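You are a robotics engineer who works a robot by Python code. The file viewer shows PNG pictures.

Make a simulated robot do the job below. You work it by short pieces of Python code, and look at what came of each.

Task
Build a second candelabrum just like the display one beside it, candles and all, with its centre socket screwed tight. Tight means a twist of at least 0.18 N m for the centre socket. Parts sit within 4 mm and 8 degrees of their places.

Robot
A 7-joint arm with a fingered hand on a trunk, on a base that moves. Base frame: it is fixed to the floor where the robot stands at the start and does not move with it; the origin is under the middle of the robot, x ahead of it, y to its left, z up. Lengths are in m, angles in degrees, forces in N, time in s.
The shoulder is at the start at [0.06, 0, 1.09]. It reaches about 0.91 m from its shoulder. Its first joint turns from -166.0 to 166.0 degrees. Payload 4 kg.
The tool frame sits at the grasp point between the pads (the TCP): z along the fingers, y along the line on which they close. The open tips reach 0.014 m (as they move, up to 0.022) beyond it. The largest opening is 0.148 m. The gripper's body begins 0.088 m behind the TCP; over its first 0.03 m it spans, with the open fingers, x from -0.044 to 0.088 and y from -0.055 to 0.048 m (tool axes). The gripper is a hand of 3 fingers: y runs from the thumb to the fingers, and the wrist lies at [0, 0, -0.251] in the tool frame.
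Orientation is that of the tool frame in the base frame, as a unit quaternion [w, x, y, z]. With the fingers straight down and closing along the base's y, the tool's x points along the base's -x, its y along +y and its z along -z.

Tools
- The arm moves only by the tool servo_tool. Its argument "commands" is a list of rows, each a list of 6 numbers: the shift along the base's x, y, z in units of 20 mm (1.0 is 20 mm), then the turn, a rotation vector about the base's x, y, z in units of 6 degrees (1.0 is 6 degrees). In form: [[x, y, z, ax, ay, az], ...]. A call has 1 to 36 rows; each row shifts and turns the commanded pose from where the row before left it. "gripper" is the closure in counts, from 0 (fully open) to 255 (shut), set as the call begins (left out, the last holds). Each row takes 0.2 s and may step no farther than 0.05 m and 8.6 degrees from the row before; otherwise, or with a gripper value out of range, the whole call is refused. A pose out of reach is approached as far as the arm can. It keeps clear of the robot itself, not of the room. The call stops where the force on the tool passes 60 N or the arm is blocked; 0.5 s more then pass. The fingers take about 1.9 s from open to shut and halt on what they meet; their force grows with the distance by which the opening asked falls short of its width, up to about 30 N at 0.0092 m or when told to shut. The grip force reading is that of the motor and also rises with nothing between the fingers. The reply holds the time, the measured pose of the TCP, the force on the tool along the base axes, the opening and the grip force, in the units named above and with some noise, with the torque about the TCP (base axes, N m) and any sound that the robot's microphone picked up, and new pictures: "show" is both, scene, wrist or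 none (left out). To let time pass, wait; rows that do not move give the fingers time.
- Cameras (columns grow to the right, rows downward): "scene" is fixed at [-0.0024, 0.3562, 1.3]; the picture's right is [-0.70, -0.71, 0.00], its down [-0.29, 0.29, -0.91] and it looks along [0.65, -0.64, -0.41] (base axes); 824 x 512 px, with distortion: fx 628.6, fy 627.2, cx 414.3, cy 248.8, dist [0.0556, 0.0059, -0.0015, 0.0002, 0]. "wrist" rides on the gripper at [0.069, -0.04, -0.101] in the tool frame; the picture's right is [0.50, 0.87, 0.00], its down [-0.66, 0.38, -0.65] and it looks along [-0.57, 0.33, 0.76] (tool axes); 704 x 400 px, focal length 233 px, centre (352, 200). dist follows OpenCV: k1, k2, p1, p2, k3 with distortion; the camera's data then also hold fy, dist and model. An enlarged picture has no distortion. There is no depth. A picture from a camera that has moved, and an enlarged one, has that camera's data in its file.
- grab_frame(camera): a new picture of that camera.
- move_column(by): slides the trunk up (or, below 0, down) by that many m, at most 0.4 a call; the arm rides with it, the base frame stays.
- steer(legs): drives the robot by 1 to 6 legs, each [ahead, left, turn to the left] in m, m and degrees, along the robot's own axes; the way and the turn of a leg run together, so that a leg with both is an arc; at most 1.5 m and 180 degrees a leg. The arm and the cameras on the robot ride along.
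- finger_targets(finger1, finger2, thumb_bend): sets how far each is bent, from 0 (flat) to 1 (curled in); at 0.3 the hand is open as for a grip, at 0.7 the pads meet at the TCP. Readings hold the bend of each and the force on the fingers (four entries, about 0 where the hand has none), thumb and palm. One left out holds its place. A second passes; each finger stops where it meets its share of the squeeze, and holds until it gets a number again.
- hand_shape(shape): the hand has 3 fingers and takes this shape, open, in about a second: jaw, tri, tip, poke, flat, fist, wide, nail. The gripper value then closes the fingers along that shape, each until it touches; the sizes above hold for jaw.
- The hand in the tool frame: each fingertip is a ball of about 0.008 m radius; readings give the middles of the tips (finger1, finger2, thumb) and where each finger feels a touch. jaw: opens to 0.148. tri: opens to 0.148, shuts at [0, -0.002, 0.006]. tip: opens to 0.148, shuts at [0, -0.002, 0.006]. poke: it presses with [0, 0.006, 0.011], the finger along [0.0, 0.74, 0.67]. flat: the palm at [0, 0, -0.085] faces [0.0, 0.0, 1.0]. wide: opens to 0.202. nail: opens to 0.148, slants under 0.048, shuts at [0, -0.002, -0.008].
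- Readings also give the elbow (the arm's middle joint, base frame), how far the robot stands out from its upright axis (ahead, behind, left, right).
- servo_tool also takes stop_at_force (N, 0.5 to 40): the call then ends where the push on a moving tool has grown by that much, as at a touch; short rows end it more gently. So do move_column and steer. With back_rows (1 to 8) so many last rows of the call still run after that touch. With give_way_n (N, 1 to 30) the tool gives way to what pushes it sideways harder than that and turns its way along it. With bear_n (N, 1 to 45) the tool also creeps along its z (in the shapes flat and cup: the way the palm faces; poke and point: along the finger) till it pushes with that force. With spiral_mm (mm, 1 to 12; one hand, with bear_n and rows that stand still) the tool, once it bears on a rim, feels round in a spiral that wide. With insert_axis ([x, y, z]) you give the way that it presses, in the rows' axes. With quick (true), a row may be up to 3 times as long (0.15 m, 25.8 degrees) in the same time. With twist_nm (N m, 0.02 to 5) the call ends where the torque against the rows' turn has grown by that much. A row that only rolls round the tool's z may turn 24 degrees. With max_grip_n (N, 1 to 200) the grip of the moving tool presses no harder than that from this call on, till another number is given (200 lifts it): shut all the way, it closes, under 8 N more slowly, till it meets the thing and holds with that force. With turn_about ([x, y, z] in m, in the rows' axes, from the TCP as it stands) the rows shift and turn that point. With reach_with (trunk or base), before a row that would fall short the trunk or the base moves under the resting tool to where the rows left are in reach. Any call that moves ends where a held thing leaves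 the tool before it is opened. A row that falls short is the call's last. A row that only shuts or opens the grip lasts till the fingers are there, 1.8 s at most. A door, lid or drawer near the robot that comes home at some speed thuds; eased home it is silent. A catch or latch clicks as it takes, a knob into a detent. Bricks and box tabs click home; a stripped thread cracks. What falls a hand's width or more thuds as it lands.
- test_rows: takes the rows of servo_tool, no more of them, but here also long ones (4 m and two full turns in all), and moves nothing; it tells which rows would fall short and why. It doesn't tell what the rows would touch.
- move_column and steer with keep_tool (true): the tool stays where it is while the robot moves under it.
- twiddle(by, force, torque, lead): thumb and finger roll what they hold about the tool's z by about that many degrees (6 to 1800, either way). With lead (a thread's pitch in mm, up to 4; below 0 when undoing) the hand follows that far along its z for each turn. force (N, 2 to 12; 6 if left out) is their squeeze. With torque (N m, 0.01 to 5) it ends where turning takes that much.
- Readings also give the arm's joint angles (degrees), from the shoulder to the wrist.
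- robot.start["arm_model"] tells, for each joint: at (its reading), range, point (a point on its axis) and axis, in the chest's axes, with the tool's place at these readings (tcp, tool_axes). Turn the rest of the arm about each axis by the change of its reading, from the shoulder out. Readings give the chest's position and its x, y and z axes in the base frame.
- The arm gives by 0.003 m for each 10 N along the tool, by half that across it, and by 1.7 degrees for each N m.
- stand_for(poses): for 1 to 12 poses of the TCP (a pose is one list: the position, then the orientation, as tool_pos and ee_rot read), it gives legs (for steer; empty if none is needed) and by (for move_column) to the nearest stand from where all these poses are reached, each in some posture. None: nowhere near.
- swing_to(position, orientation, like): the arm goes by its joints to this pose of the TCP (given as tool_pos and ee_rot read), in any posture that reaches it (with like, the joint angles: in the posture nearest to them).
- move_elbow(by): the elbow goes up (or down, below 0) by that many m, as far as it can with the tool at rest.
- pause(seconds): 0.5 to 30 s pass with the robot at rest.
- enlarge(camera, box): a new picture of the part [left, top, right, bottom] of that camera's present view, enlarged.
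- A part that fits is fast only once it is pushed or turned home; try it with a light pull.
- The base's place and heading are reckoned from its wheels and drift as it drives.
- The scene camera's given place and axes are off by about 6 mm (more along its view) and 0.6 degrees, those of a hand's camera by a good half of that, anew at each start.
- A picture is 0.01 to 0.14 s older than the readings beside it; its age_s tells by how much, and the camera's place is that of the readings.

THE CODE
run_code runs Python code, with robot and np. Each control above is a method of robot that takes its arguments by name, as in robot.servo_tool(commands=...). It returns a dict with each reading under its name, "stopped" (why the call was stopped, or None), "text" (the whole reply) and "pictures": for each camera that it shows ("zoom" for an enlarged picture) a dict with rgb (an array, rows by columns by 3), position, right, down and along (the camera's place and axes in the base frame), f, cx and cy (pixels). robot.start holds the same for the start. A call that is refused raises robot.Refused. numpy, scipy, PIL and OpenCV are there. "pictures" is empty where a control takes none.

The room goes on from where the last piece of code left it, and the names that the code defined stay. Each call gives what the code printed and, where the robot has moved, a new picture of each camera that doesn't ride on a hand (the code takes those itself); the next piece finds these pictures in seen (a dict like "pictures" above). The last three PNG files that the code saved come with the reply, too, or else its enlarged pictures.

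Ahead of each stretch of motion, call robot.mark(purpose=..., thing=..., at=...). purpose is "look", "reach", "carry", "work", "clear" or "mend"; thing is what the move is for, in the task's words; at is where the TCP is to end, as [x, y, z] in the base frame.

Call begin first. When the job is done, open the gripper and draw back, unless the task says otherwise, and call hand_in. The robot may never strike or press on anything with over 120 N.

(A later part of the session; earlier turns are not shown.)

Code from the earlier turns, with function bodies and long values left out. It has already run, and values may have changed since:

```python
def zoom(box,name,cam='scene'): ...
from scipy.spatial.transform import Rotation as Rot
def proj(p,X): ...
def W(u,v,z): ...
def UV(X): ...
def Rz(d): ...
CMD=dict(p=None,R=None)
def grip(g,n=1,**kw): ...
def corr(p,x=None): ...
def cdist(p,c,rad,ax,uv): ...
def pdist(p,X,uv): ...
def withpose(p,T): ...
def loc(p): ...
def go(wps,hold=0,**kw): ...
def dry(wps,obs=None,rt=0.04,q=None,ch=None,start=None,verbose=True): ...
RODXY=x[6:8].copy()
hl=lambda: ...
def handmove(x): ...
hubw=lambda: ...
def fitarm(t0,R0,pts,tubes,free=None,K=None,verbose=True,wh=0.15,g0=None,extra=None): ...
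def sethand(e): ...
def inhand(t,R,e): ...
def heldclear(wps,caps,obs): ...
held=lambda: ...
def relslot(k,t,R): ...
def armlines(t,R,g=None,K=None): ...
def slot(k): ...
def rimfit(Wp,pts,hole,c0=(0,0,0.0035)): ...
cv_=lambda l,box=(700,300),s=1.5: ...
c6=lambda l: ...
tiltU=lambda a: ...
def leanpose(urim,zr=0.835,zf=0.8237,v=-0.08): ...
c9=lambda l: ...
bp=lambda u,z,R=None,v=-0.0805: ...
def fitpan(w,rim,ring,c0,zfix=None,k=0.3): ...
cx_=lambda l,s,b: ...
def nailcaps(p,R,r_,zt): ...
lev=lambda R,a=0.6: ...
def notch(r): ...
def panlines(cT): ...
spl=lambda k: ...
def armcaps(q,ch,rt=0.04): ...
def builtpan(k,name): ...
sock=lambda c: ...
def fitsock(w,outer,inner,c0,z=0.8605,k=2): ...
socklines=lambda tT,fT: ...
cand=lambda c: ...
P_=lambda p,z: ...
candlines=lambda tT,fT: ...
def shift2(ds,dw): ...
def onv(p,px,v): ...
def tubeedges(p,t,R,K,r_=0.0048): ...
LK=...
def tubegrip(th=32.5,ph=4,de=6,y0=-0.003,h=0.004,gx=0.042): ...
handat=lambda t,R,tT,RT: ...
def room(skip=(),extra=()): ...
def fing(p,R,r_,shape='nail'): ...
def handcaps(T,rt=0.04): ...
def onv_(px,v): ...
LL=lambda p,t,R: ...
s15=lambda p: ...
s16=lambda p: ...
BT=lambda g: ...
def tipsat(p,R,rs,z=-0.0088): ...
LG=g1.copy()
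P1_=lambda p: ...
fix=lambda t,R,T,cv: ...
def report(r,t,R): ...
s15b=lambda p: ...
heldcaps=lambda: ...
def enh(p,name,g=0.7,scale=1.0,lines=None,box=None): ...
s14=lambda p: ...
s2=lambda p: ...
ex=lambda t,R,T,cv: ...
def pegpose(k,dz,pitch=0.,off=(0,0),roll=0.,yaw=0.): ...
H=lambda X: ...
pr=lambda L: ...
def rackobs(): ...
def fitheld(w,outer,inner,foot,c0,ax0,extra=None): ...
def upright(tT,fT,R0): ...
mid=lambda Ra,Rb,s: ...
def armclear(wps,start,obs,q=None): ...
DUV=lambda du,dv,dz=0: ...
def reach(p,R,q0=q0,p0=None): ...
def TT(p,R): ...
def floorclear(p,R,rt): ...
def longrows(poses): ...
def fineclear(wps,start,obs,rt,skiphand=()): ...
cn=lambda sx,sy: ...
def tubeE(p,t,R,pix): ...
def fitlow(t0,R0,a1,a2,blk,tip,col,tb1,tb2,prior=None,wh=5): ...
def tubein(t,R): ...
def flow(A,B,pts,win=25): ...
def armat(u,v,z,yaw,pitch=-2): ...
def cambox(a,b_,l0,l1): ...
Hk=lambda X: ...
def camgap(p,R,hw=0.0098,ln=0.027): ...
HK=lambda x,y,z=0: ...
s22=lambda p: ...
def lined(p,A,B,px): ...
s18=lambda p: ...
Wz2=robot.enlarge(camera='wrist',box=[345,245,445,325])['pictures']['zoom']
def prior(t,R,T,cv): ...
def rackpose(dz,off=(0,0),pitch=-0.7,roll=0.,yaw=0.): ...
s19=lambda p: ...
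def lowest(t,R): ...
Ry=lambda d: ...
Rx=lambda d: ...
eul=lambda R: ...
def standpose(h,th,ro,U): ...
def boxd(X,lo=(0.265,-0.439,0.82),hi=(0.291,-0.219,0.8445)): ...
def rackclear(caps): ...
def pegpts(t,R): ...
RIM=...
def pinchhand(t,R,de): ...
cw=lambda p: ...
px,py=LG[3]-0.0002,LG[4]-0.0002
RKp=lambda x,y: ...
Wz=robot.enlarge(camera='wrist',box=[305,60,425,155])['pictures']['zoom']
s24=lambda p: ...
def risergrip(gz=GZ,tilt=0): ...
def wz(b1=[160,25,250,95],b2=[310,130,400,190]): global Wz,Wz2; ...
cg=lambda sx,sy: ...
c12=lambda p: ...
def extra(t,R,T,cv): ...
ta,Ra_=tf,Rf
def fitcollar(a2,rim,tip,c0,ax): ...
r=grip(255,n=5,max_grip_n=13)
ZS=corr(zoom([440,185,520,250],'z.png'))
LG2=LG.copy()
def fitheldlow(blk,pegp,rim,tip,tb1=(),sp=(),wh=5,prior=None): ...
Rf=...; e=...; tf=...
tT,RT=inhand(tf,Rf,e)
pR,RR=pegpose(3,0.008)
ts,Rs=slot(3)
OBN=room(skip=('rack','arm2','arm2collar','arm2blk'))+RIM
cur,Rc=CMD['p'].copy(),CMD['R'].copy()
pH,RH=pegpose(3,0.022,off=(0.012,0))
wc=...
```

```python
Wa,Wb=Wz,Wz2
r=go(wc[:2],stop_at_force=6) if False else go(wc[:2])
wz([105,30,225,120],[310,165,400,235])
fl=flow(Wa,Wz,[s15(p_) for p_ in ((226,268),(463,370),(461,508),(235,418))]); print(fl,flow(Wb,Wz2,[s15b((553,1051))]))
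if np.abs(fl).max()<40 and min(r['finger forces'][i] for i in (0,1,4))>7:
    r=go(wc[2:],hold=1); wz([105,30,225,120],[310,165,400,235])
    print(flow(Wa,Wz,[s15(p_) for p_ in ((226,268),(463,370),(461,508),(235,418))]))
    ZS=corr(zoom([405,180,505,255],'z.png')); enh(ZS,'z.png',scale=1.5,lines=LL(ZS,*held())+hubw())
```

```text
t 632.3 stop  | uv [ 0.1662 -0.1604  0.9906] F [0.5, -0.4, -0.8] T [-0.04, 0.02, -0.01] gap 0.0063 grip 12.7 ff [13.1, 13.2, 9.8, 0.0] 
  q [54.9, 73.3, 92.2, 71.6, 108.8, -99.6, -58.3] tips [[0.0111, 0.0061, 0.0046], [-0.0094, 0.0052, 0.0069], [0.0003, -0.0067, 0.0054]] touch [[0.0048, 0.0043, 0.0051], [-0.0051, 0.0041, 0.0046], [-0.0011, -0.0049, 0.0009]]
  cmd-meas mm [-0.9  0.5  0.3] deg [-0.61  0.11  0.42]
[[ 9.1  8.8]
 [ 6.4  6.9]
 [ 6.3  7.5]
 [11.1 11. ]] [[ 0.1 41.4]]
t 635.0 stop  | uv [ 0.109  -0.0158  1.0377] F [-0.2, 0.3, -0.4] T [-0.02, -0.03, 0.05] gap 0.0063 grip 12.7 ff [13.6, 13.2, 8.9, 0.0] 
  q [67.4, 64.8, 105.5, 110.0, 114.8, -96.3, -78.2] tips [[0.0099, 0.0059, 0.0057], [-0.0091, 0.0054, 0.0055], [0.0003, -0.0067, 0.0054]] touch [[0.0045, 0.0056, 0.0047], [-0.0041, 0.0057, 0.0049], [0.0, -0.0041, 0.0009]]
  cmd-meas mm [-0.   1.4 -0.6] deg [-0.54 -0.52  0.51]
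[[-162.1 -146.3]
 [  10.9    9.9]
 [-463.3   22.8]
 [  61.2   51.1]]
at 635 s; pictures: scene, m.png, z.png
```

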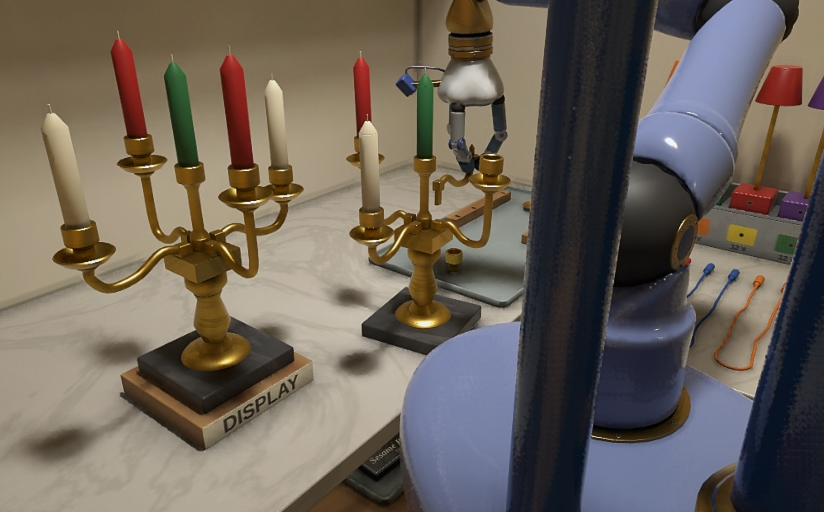

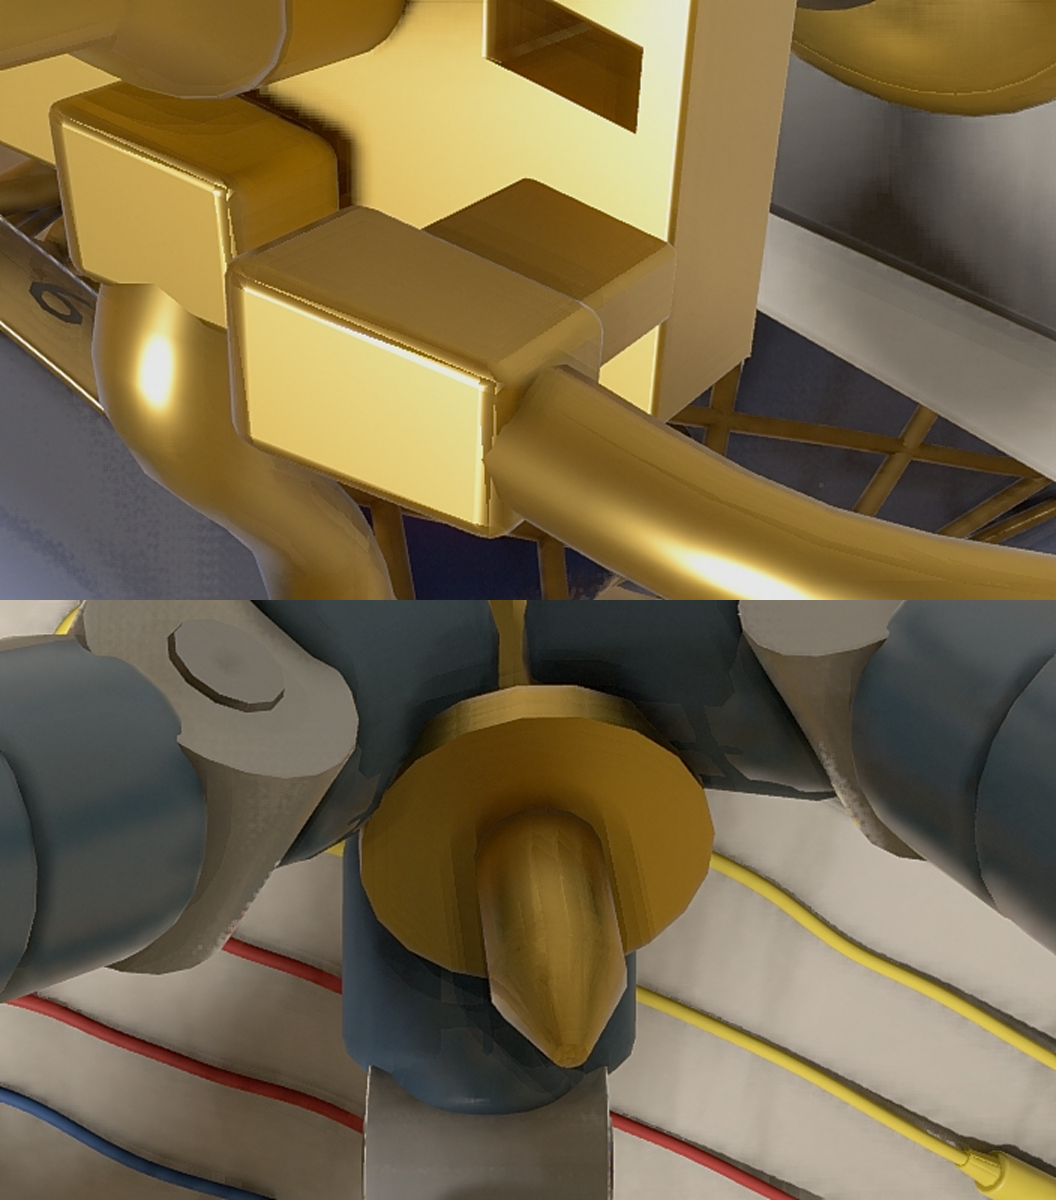

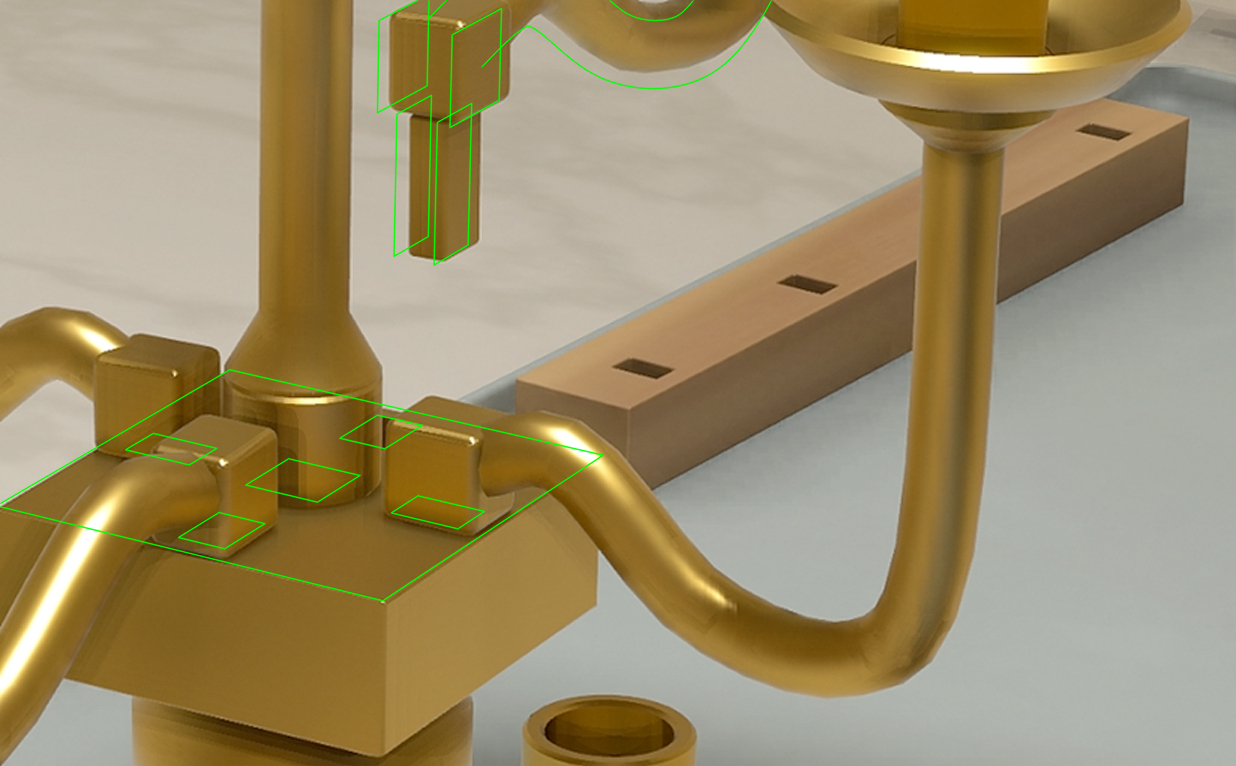

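```python
Wh=robot.enlarge(camera='wrist',box=[110,5,240,105])['pictures']['zoom']; enh(loc(Wh),'m.png',g=0.8,scale=2.4)
Zs=corr(zoom([425,172,465,208],'z.png')); enh(Zs,'z.png',scale=1.6)
```

```text
at 635 s; pictures: m.png, z.png
```

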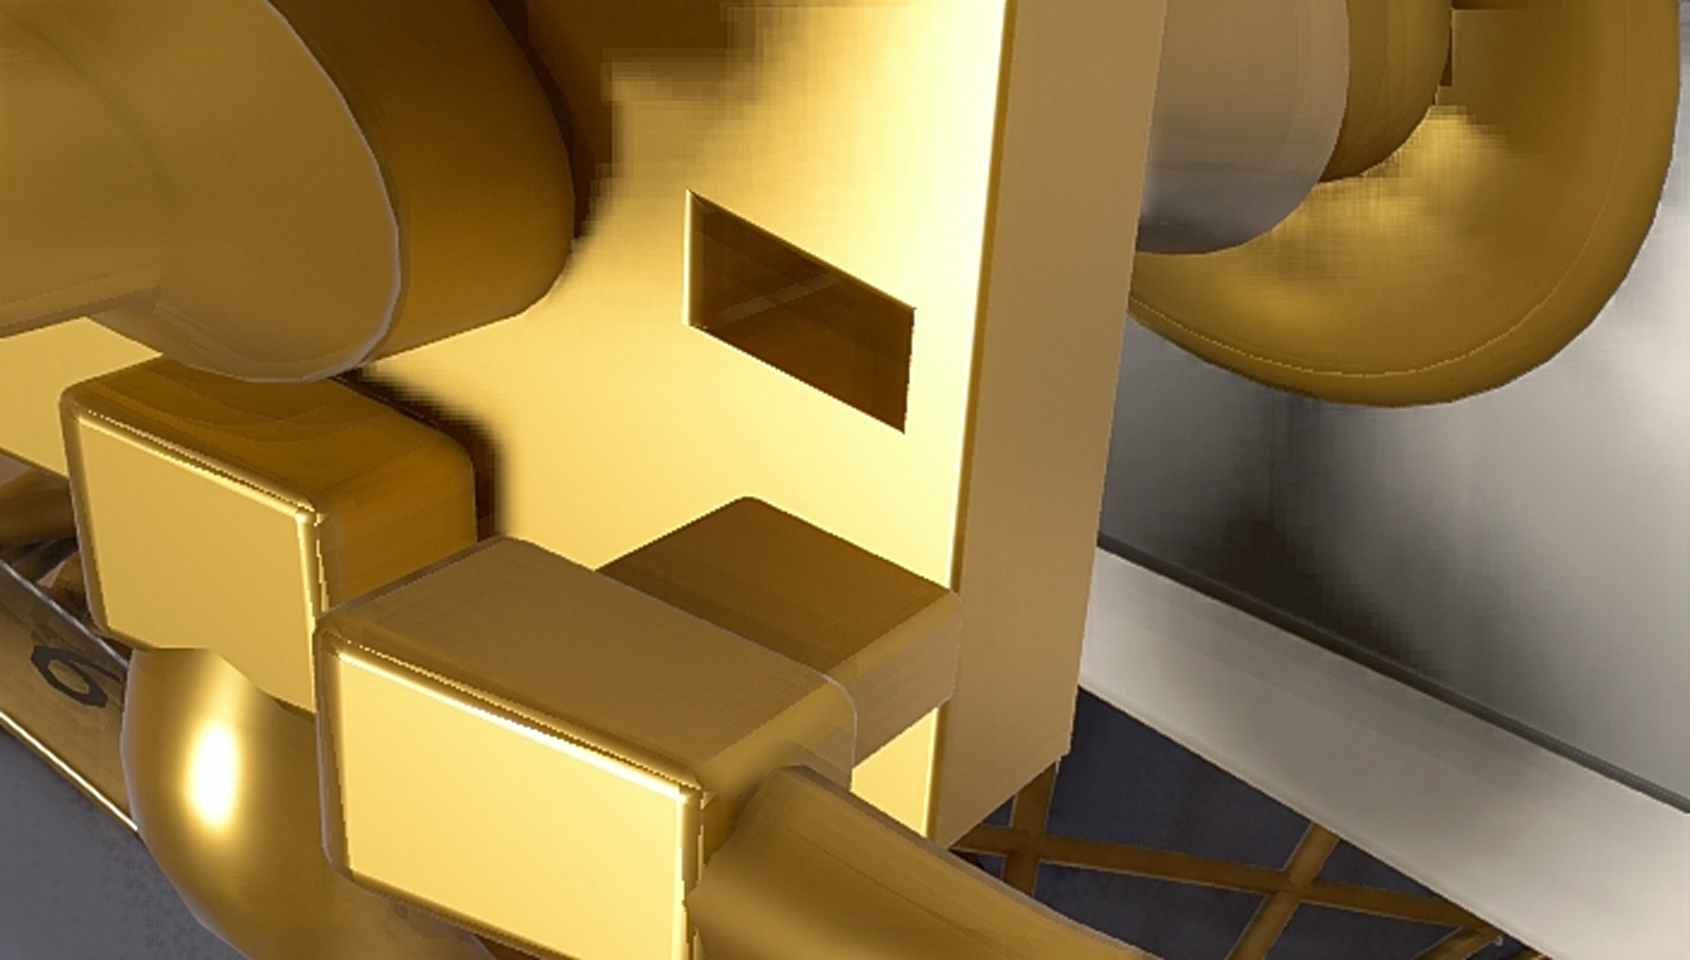

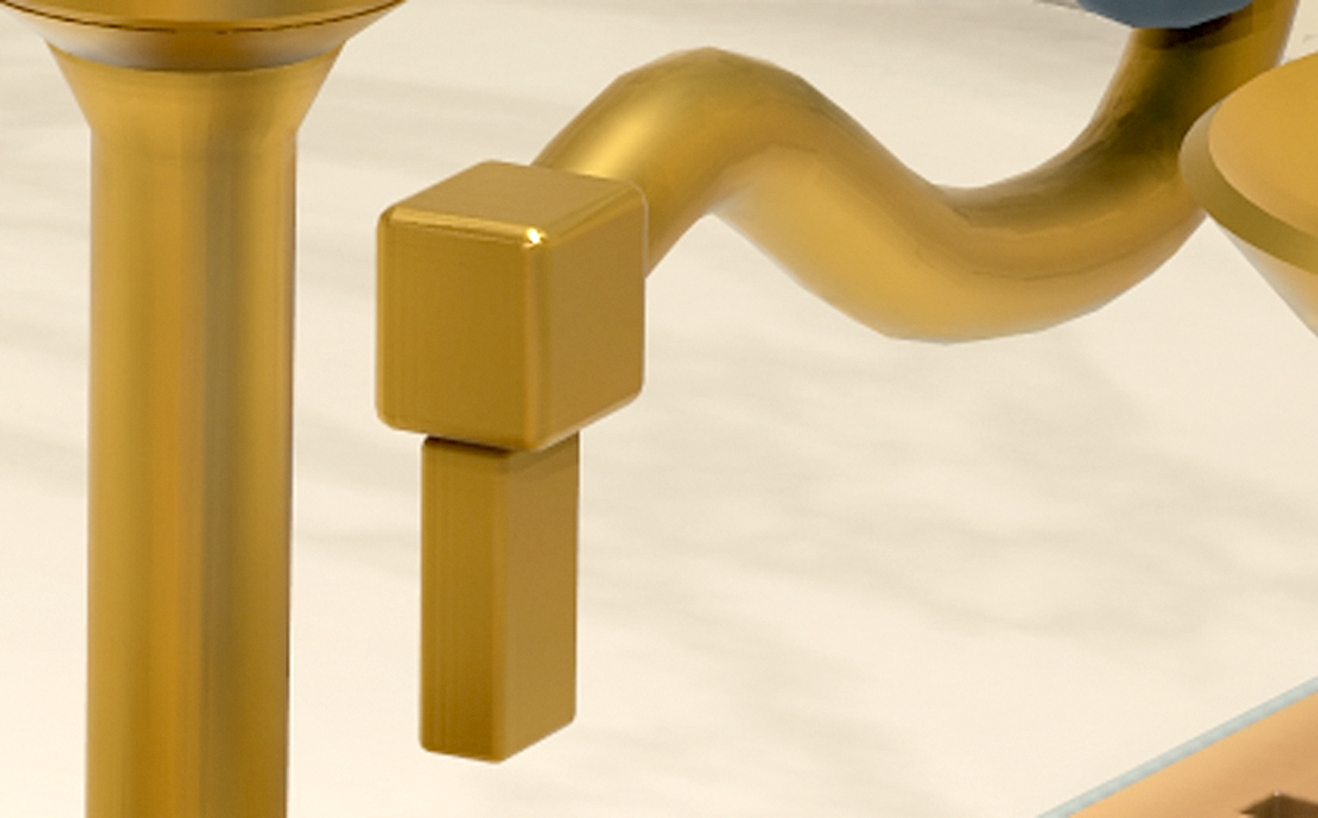

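```python
ah=loc(Wh); SL=lambda x,y,z=0:ts+Rs@np.array([x,y,z]); pe=lambda sx,sy,z=-LG[5]+0.0001:(sx*(LG[3]-0.00015),sy*(LG[4]-0.00015),z)
bc=lambda sx,sy,z:(LG2[11]+sx*(LG[0]-0.00045),sy*(LG[1]-0.00045),z)
sp=[(Zs,pe(-1,1),s16((421,748))),(Zs,pe(-1,-1),s16((500,763))),(Zs,pe(1,-1),s16((576,720))),(Zs,bc(-1,1,0.0004),s16((380,422))),(Zs,bc(-1,-1,0.0004),s16((532,450))),(Zs,bc(1,-1,0.0004),s16((641,392))),(Zs,bc(-1,1,LG[2]-0.0004),s16((381,214))),(Zs,bc(1,-1,LG[2]-0.0004),s16((640,187))),(Zs,bc(1,1,LG[2]-0.0004),s16((490,161)))]
def prior(t,R,T,cv):
    o=[pdist(cv(ah),SL(x,y),s24(p_)) for (x,y),p_ in (((-0.005,0.0035),(690,189)),((0.005,0.0035),(916,309)),((0.005,-0.0035),(905,434)),((-0.005,-0.0035),(687,323)))]
    o.append([lined(cv(ah),HK(0.0292,0.029),HK(0.0292,-0.029),s24(p_))*0.3 for p_ in ((1012,10),(935,820))])
    o.append(tubeE(Zs,t,R,s16([(570,120),(705,47),(865,130),(965,187),(1080,125),(780,265),(945,342),(1100,290),(680,240)]))*0.5)
    return np.concatenate(o)
tf,Rf,e=fitheldlow([((-1,1),(245,284)),((1,1),(484,386)),((1,-1),(482,527)),((-1,-1),(253,436))],[((-1,1),(527,178)),((1,1),(671,243)),((1,-1),(669,314))],[(369,850),(378,803),(410,763),(458,735),(522,722),(590,724),(650,749),(692,789),(706,835),(693,885),(660,925),(442,957),(392,910)],(567,1055),tb1=[(680,434),(850,509),(1020,547),(600,567)],sp=sp,wh=0.08,prior=prior)
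relslot(3,tf,Rf); tT_,RT_=inhand(tf,Rf,e)
w2=withpose(Wh,handmove(e)); enh(w2,'m.png',g=0.8,scale=2.0,lines=armlines(tf,Rf,LG2,LK)[1:]+[np.array([SL(*x) for x in ((-0.005,0.0035),(0.005,0.0035),(0.005,-0.0035),(-0.005,-0.0035),(-0.005,0.0035))])]+hubw()[:1]); enh(Zs,'z.png',scale=1.4,lines=LL(Zs,tf,Rf)+[np.array([np.r_[RODXY,0.98],np.r_[RODXY,1.06]])])
```

```text
arm [0.1002 0.082  1.0211] axes(uv)
 [[ 0.105  0.994  0.017]
 [-0.994  0.105  0.014]
 [ 0.012 -0.019  1.   ]] 
 hand err [-0.4  0.9  2. ] [-0.83  0.1   0.28] g [  6.6   5.6  12.8   4.6   3.1  20.1 100.7  40.1   4.8  23.2  11.1   1.5] 
 res [-0.4  0.  -0.3  0.2 -0.4 -0.1 -0.3 -0.1  0.7 -0.4  0.3 -0.2 -0.1  0.  -0.4  0.  -0.  -0.3  0.4 -0.2  0.1 -0.3  0.4 -0.3  0.2 -0.4 -0.3 -0.5  0.3  0.6 -0.2
  0.3 -0.1  0.4  0.1  0.3  0.3  0.2 -0.1 -0.1 -0.1 -0.   0.1  0.1  0.1  0.4 -0.1  0.1  0.  -0.   0.2  0.5  0.4 -0.4 -0.1 -0.4 -0.1  0.4  0.4  0.1  0.2  0.1
  0.5  0.4  0.4  0.2 -0.2 -0.2 -0.6  0.1]
arm euler [-83.9  -0.7  -1.1] vs held [ 0.1 -1.5  0.9] [-1.1 -0.7  0.5]
peg end in slot frame mm [12.3 -1.9 22.9] root [12.1 -1.5 43. ] turn deg [-1.1 -0.7  0.5]
in tool t [ 0.0015 -0.0977  0.0102] axes
 [[-0.002  1.    -0.006]
 [ 0.998  0.003  0.066]
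 [ 0.066 -0.006 -0.998]] tilt in hand 3.8 tilt world 1.3 tips in arm [[0.1031, 0.0087, 0.0113], [0.1026, -0.0103, 0.0116], [0.0905, -0.0009, 0.0108]]
at 635 s; pictures: m.png, z.png
```

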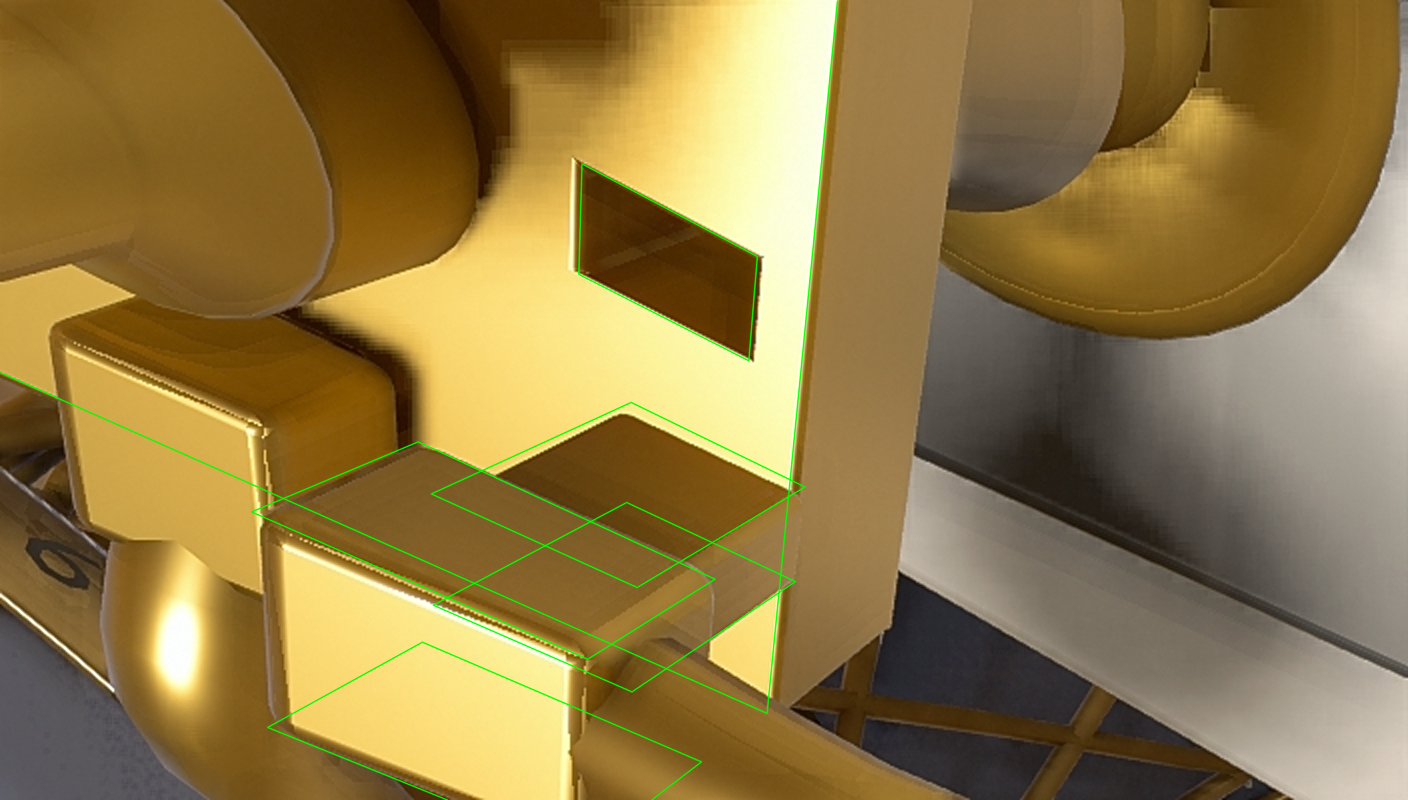

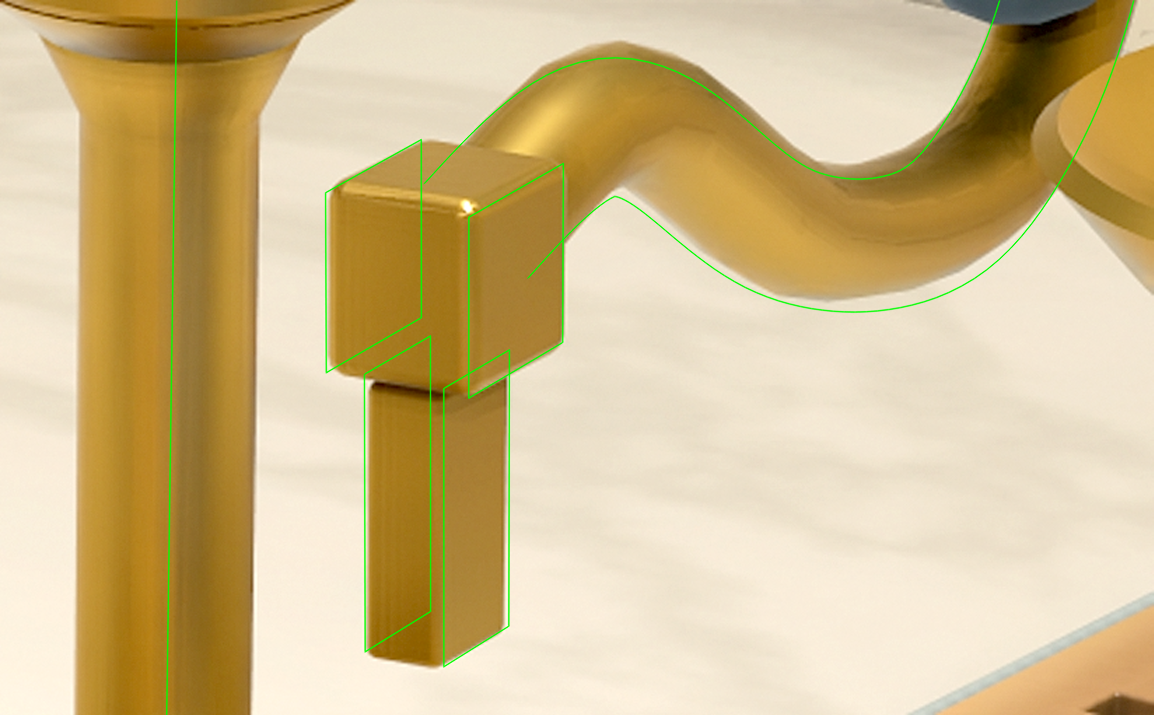

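```python
tT,RT=tT_,RT_; sethand(e)
PP=dict(pitch=-1.0,roll=-0.6,yaw=0.2)
pa,Ra=pegpose(3,0.009,off=(0.0008,0),**PP); pb,Rb_=pegpose(3,0.0016,**PP)
r=go([(pa,Ra,0.04,0.005),(pb,Rb_,0.02)],hold=1)
def slotview():
    global Wh,Zs
    Wh=robot.enlarge(camera='wrist',box=[125,45,225,115])['pictures']['zoom']; enh(loc(Wh),'m.png',g=0.8,scale=2.2)
    Zs=corr(zoom([412,192,452,228],'z.png')); enh(Zs,'z.png',scale=1.5)
slotview()
```

```text
t 636.5 stop  | uv [ 0.1109 -0.0032  1.0157] F [-0.1, 0.3, 0.0] T [0.0, -0.02, -0.01] gap 0.006 grip 13.3 ff [13.6, 13.2, 8.6, 0.1] 
  q [67.2, 66.4, 104.6, 114.2, 113.0, -94.0, -74.7] tips [[0.0099, 0.0059, 0.0057], [-0.0091, 0.0054, 0.0055], [0.0003, -0.0067, 0.0054]] touch [[0.0058, 0.0052, 0.005], [-0.0038, 0.0055, 0.0054], [-0.0003, -0.0048, 0.0009]]
  cmd-meas mm [-1.4  1.6  2.7] deg [ 0.4  -0.74  0.52]
at 637 s; pictures: scene, m.png, z.png
```

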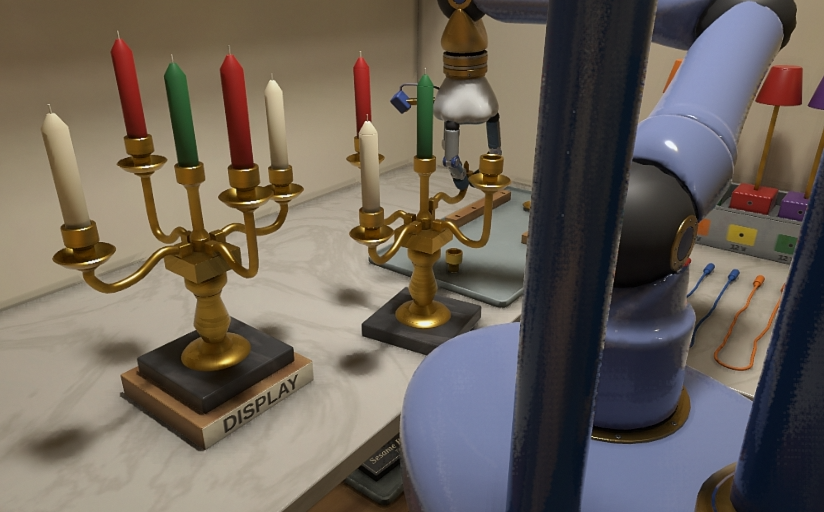

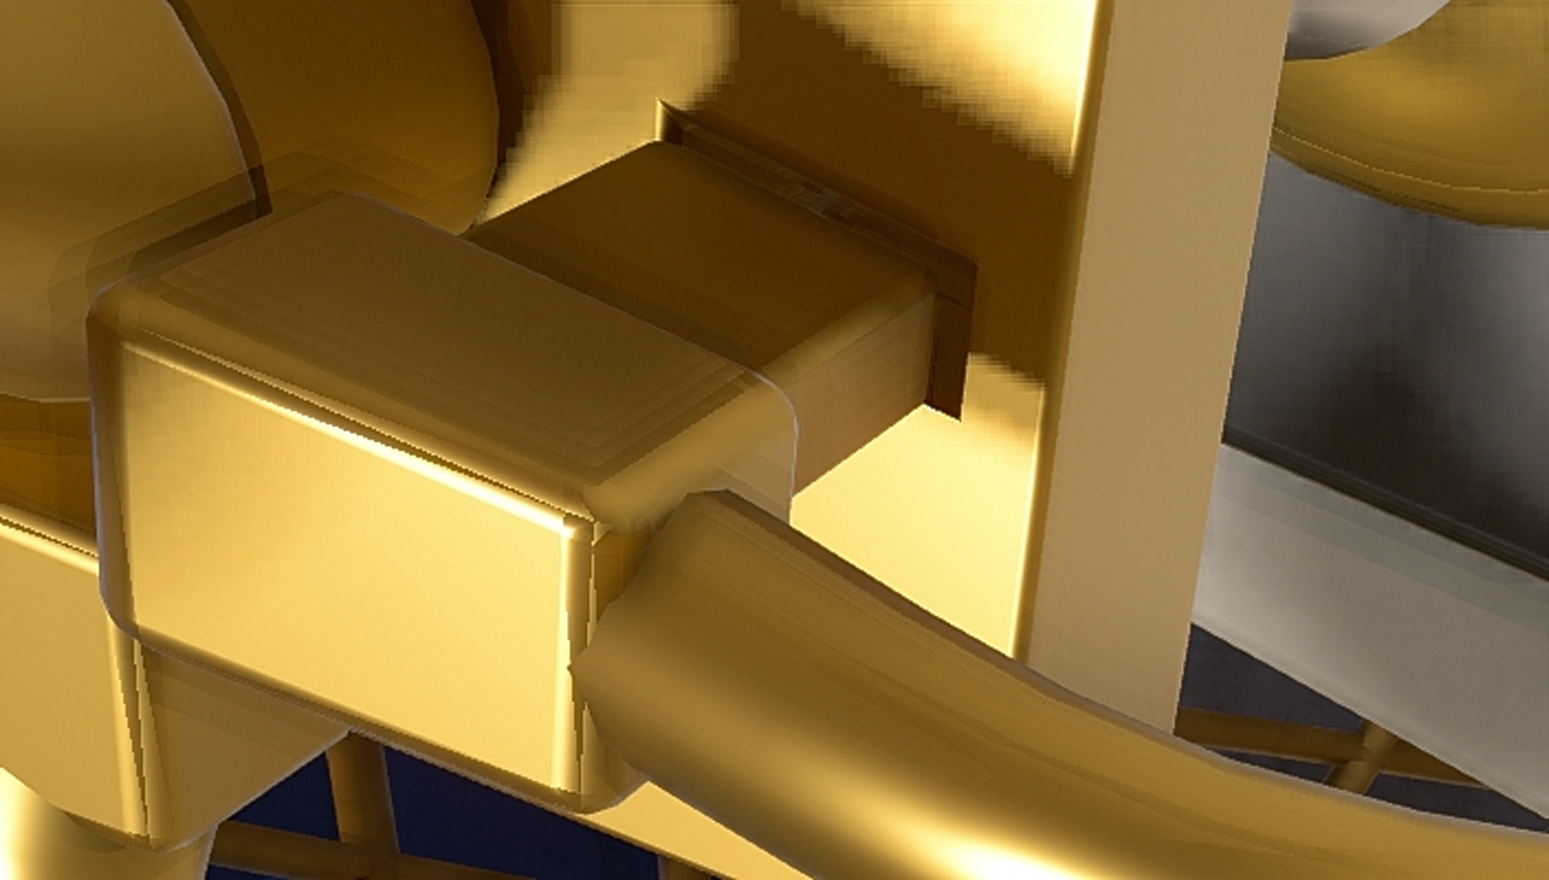

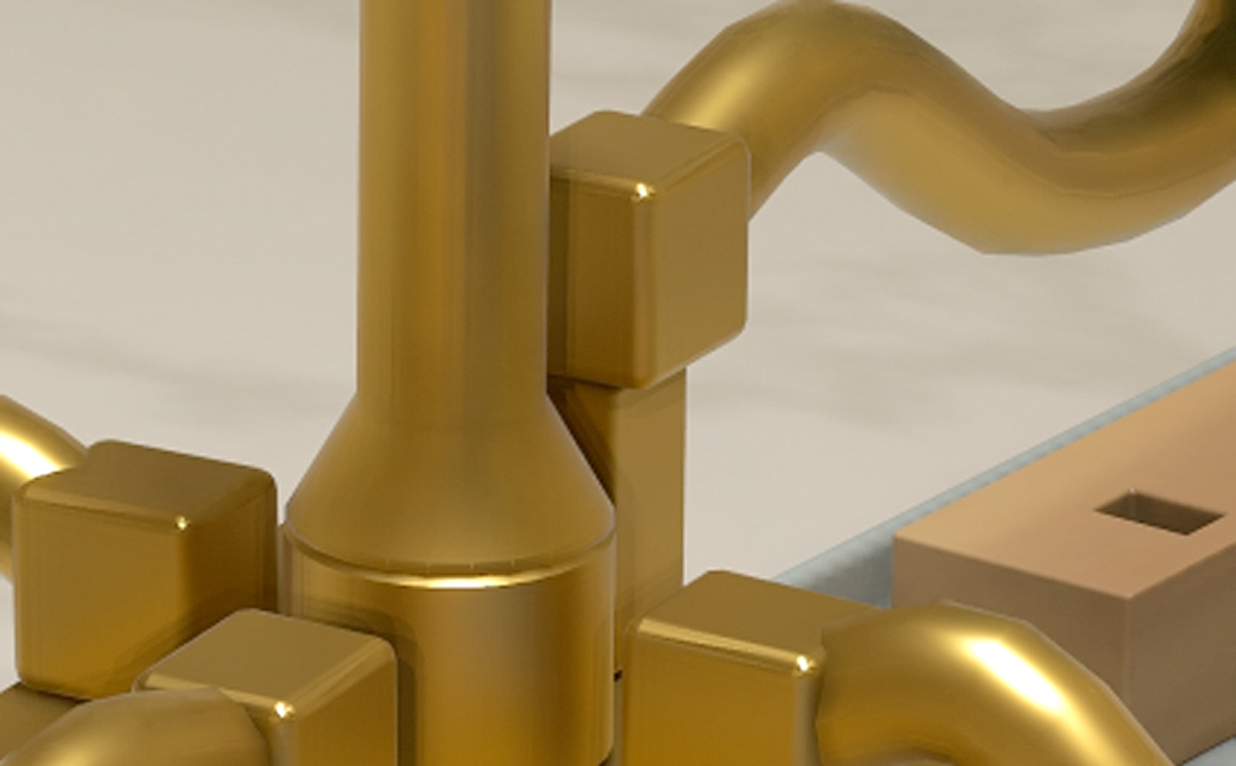

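```python
def fitpeg(blk,pegp,slotp,sc_,wh=0.08,sh=s22):
    ah=loc(Wh); t0,R0=held(); cT0=tT+RT@[LG[6],0,0.015]
    pts=[(ah,cg(*s),sh(p_)) for s,p_ in blk]+[(ah,pe(*s),sh(p_)) for s,p_ in pegp]+[(Zs,m,s15(p_)) for m,p_ in sc_]
    def extra(t,R,T,cv):
        o=[pdist(cv(ah),SL(0.005*s[0],0.0035*s[1]),sh(p_)) for s,p_ in slotp]
        o.append((T[:3,:3].T@(t+R@[LG[6],0,0.015]-T[:3,3])-cT0)*1.0); o.append(Rot.from_matrix(T[:3,:3].T@R@RT.T).as_rotvec()*0.02); return np.concatenate(o)
    t,R,g,e=fitarm(t0,R0,pts,[],K=LK,g0=LG2,wh=wh,extra=extra); relslot(3,t,R); return t,R,e
tf,Rf,e=fitpeg([((-1,1),(126,347)),((1,1),(563,533)),((1,-1),(557,790)),((-1,-1),(139,630))],[((-1,1),(663,139)),((1,1),(936,279)),((1,-1),(927,402))],[((-1,1),(663,100)),((1,1),(977,264)),((1,-1),(961,421))],[(bc(-1,-1,0.0004),(640,388)),(bc(1,-1,0.0004),(744,327)),(bc(1,-1,LG[2]-0.0004),(747,141)),(bc(1,1,LG[2]-0.0004),(600,111)),(pe(-1,-1),(617,675))])
# what the scene camera says for the seated front and left blocks, as a reference
for k,p_ in ((2,(803,664)),(1,(283,710)),(0,(182,523))):
    t_,R_=slot(k); sx,sy={2:(1,-1),1:(1,1),0:(-1,1)}[k]; print(k,(proj(Zs,[t_+R_@bc(sx,sy,LG[2]-0.0004)])[0]*1.5).round(0),p_)
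print(3,(proj(Zs,[tf+Rf@bc(-1,-1,LG[2]-0.0004)])[0]*1.5).round(0),(641,190))
```

```text
arm [0.1006 0.0951 0.9984] axes(uv)
 [[ 0.097  0.995  0.013]
 [-0.995  0.097  0.024]
 [ 0.023 -0.015  1.   ]] 
 hand err [-0.4  0.7 -0.8] [-0.15  0.05 -0.06] g [  6.6   5.6  12.8   4.6   3.1  20.1 100.7  40.1   4.8  23.2  11.1   1.5] 
 res [-0.3 -0.2  0.1  0.2  0.1  0.2 -0.2 -0.2  0.4 -0.1  0.  -0.6 -0.2  0.2  0.4 -0.3 -0.  -0.4 -0.3  0.2  0.3  0.4  0.3 -0.1  0.5  0.6 -0.2 -0.2 -0.3  0.2  0.
  0.1  0.1 -0.1 -0.1  0. ]
peg end in slot frame mm [-0.5 -0.2  0.2] root [-1.   0.1 20.3] turn deg [-0.9 -1.3  0.1]
2 [812. 680.] (803, 664)
1 [283. 724.] (283, 710)
0 [188. 537.] (182, 523)
3 [646. 204.] (641, 190)
at 637 s; pictures: none, as the robot has not moved
```

```python
tT,RT=inhand(tf,Rf,e); sethand(e); PP=dict(pitch=-1.3,roll=-0.8,yaw=0.1)
pa,Ra=pegpose(3,-0.001,off=(-0.0002,-0.0001),**PP); pb,Rb_=pegpose(3,-0.011,off=(0,0),**PP)
r=go([(pa,Ra,0.005,0.0005),(pb,Rb_,0.012)],stop_at_force=2.5); print((Rs.T@np.array(r['force'])).round(1),(Rs.T@np.array(r['wrist_torque'])).round(2))
slotview()
```

```text
in tool t [ 0.0016 -0.0976  0.0106] axes
 [[-0.004  1.    -0.003]
 [ 0.998  0.004  0.063]
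 [ 0.063 -0.002 -0.998]] tilt in hand 3.6 tilt world 1.6 tips in arm [[0.103, 0.0087, 0.0114], [0.1025, -0.0103, 0.0116], [0.0904, -0.0009, 0.0109]]
t 638.2 stop  | uv [ 0.1102 -0.0052  1.004 ] F [-1.0, 0.0, 0.1] T [0.0, -0.01, 0.04] gap 0.0067 grip 12.6 ff [14.1, 13.6, 8.0, 0.0] 
  q [67.2, 67.1, 103.2, 115.0, 111.8, -92.9, -74.4] tips [[0.0109, 0.0072, 0.0054], [-0.0091, 0.0054, 0.0055], [0.0003, -0.0067, 0.0054]] touch [[0.005, 0.0051, 0.005], [-0.0041, 0.0051, 0.0047], [-0.0003, -0.0054, 0.0026]]
  cmd-meas mm [-1.5  3.3  1.7] deg [ 0.64 -0.76  0.47]
[-0.2 -1.   0.1] [ 0.01 -0.    0.04]
at 638 s; pictures: scene, m.png, z.png
```

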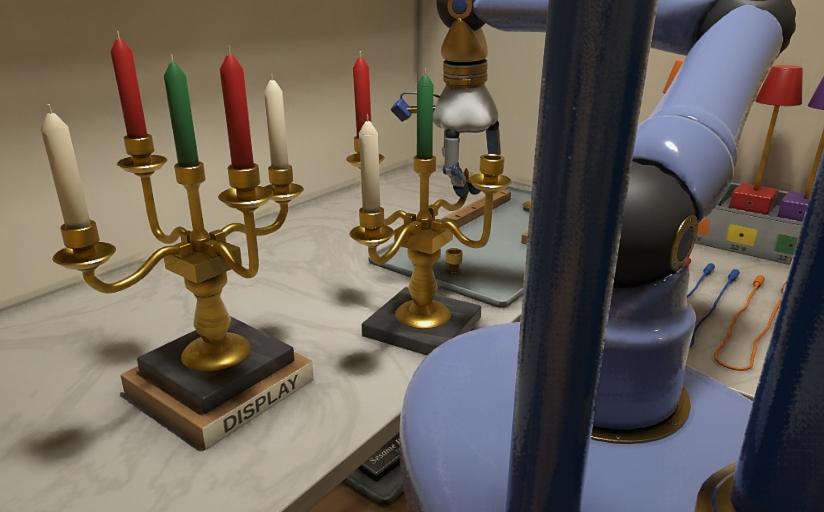

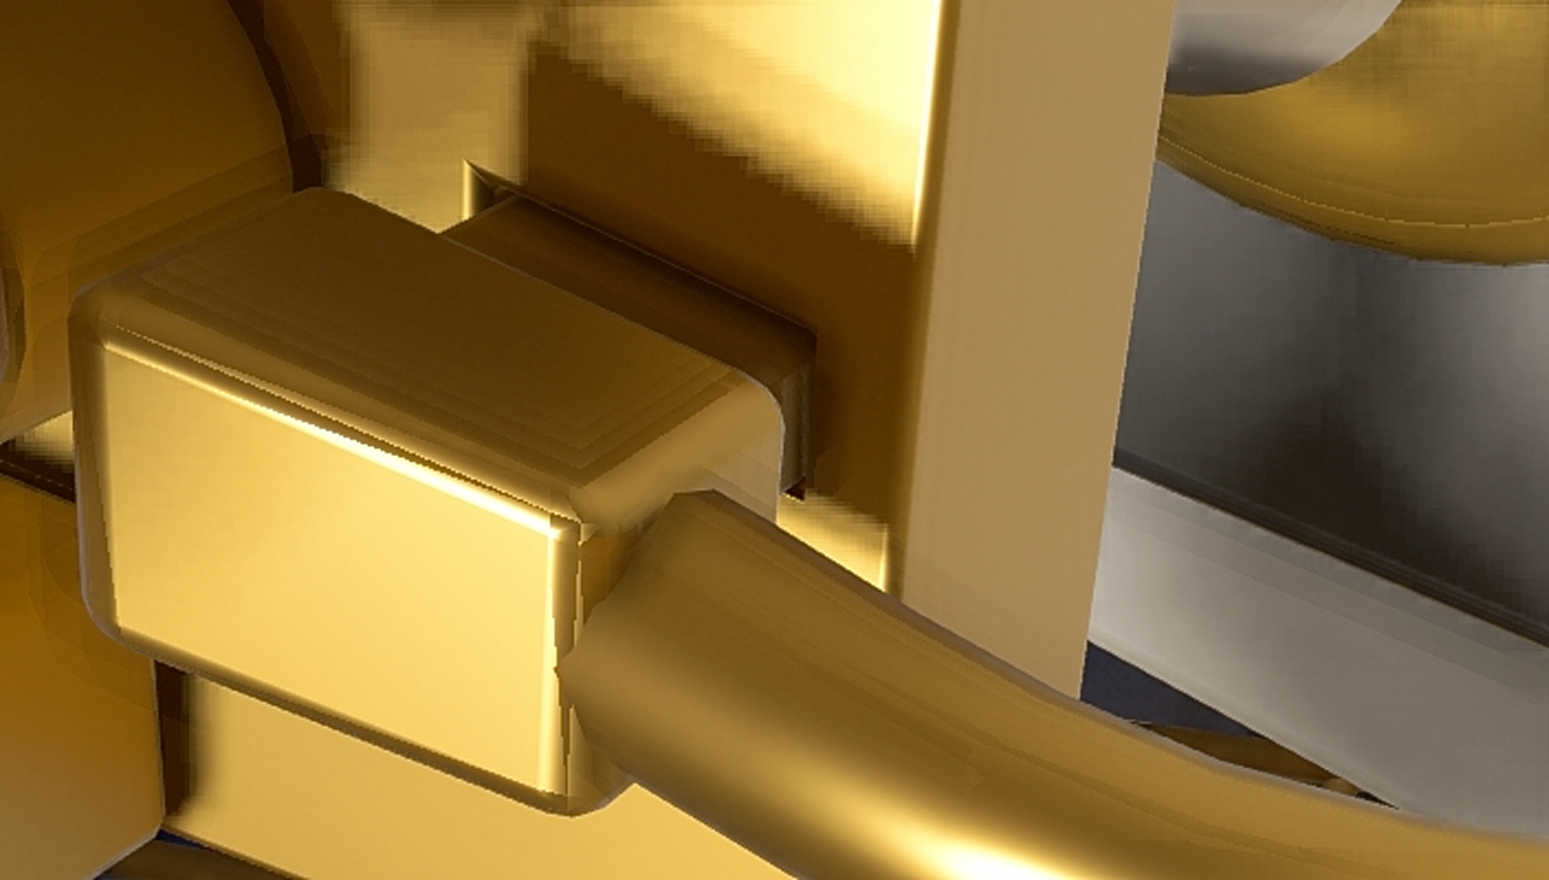

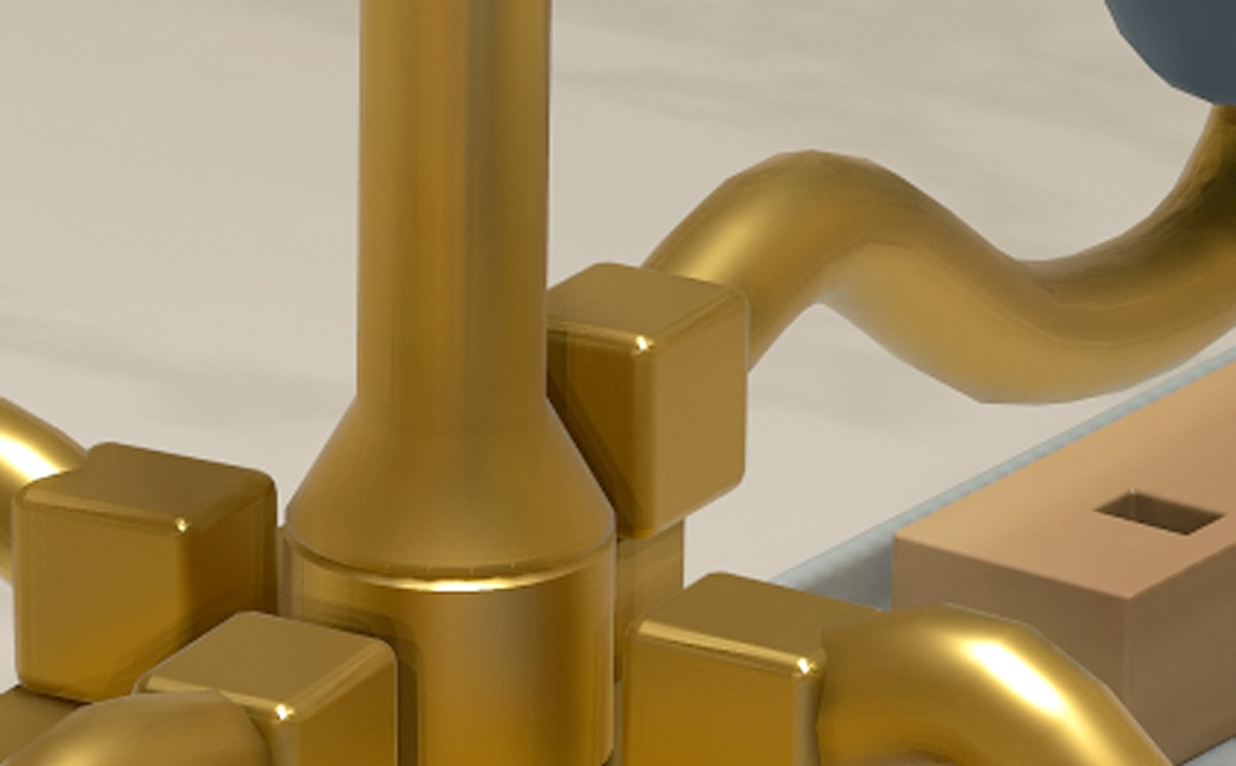

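```python
pb,Rb_=pegpose(3,-0.0218,off=(-0.0003,-0.0002),**PP)
r=go([(pb,Rb_,0.012)],stop_at_force=3); print((Rs.T@np.array(r['force'])).round(1),(Rs.T@np.array(r['wrist_torque'])).round(2))
slotview(); t_,R_=slot(3); print('seated highlight would be at',(proj(Zs,[t_+R_@bc(-1,-1,LG[2]-0.0004)])[0]*1.5-[5,14]).round(0))
```

```text
t 639.7 stop stopped in row 5: the force on the tool changed by as much as was asked; the commanded pos | uv [ 0.1098 -0.0047  0.9989] F [0.4, -0.3, 0.5] T [0.01, -0.01, 0.03] gap 0.0069 grip 13.1 ff [14.8, 13.8, 7.8, 0.0] 
  q [67.3, 67.4, 102.6, 115.5, 111.4, -92.3, -74.2] tips [[0.0109, 0.0072, 0.0054], [-0.0091, 0.0054, 0.0055], [0.0003, -0.0067, 0.0054]] touch [[0.0058, 0.0054, 0.0049], [-0.0033, 0.0046, 0.0041], [-0.0004, -0.005, 0.0033]]
  stopped at [ 0.1091 -0.0012  1.0002] short of the end by mm [-0.1  0.1 -4.9]
[0.4 0.3 0.5] [0.01 0.01 0.03]
seated highlight would be at [649. 486.]
at 640 s; pictures: scene, m.png, z.png
```

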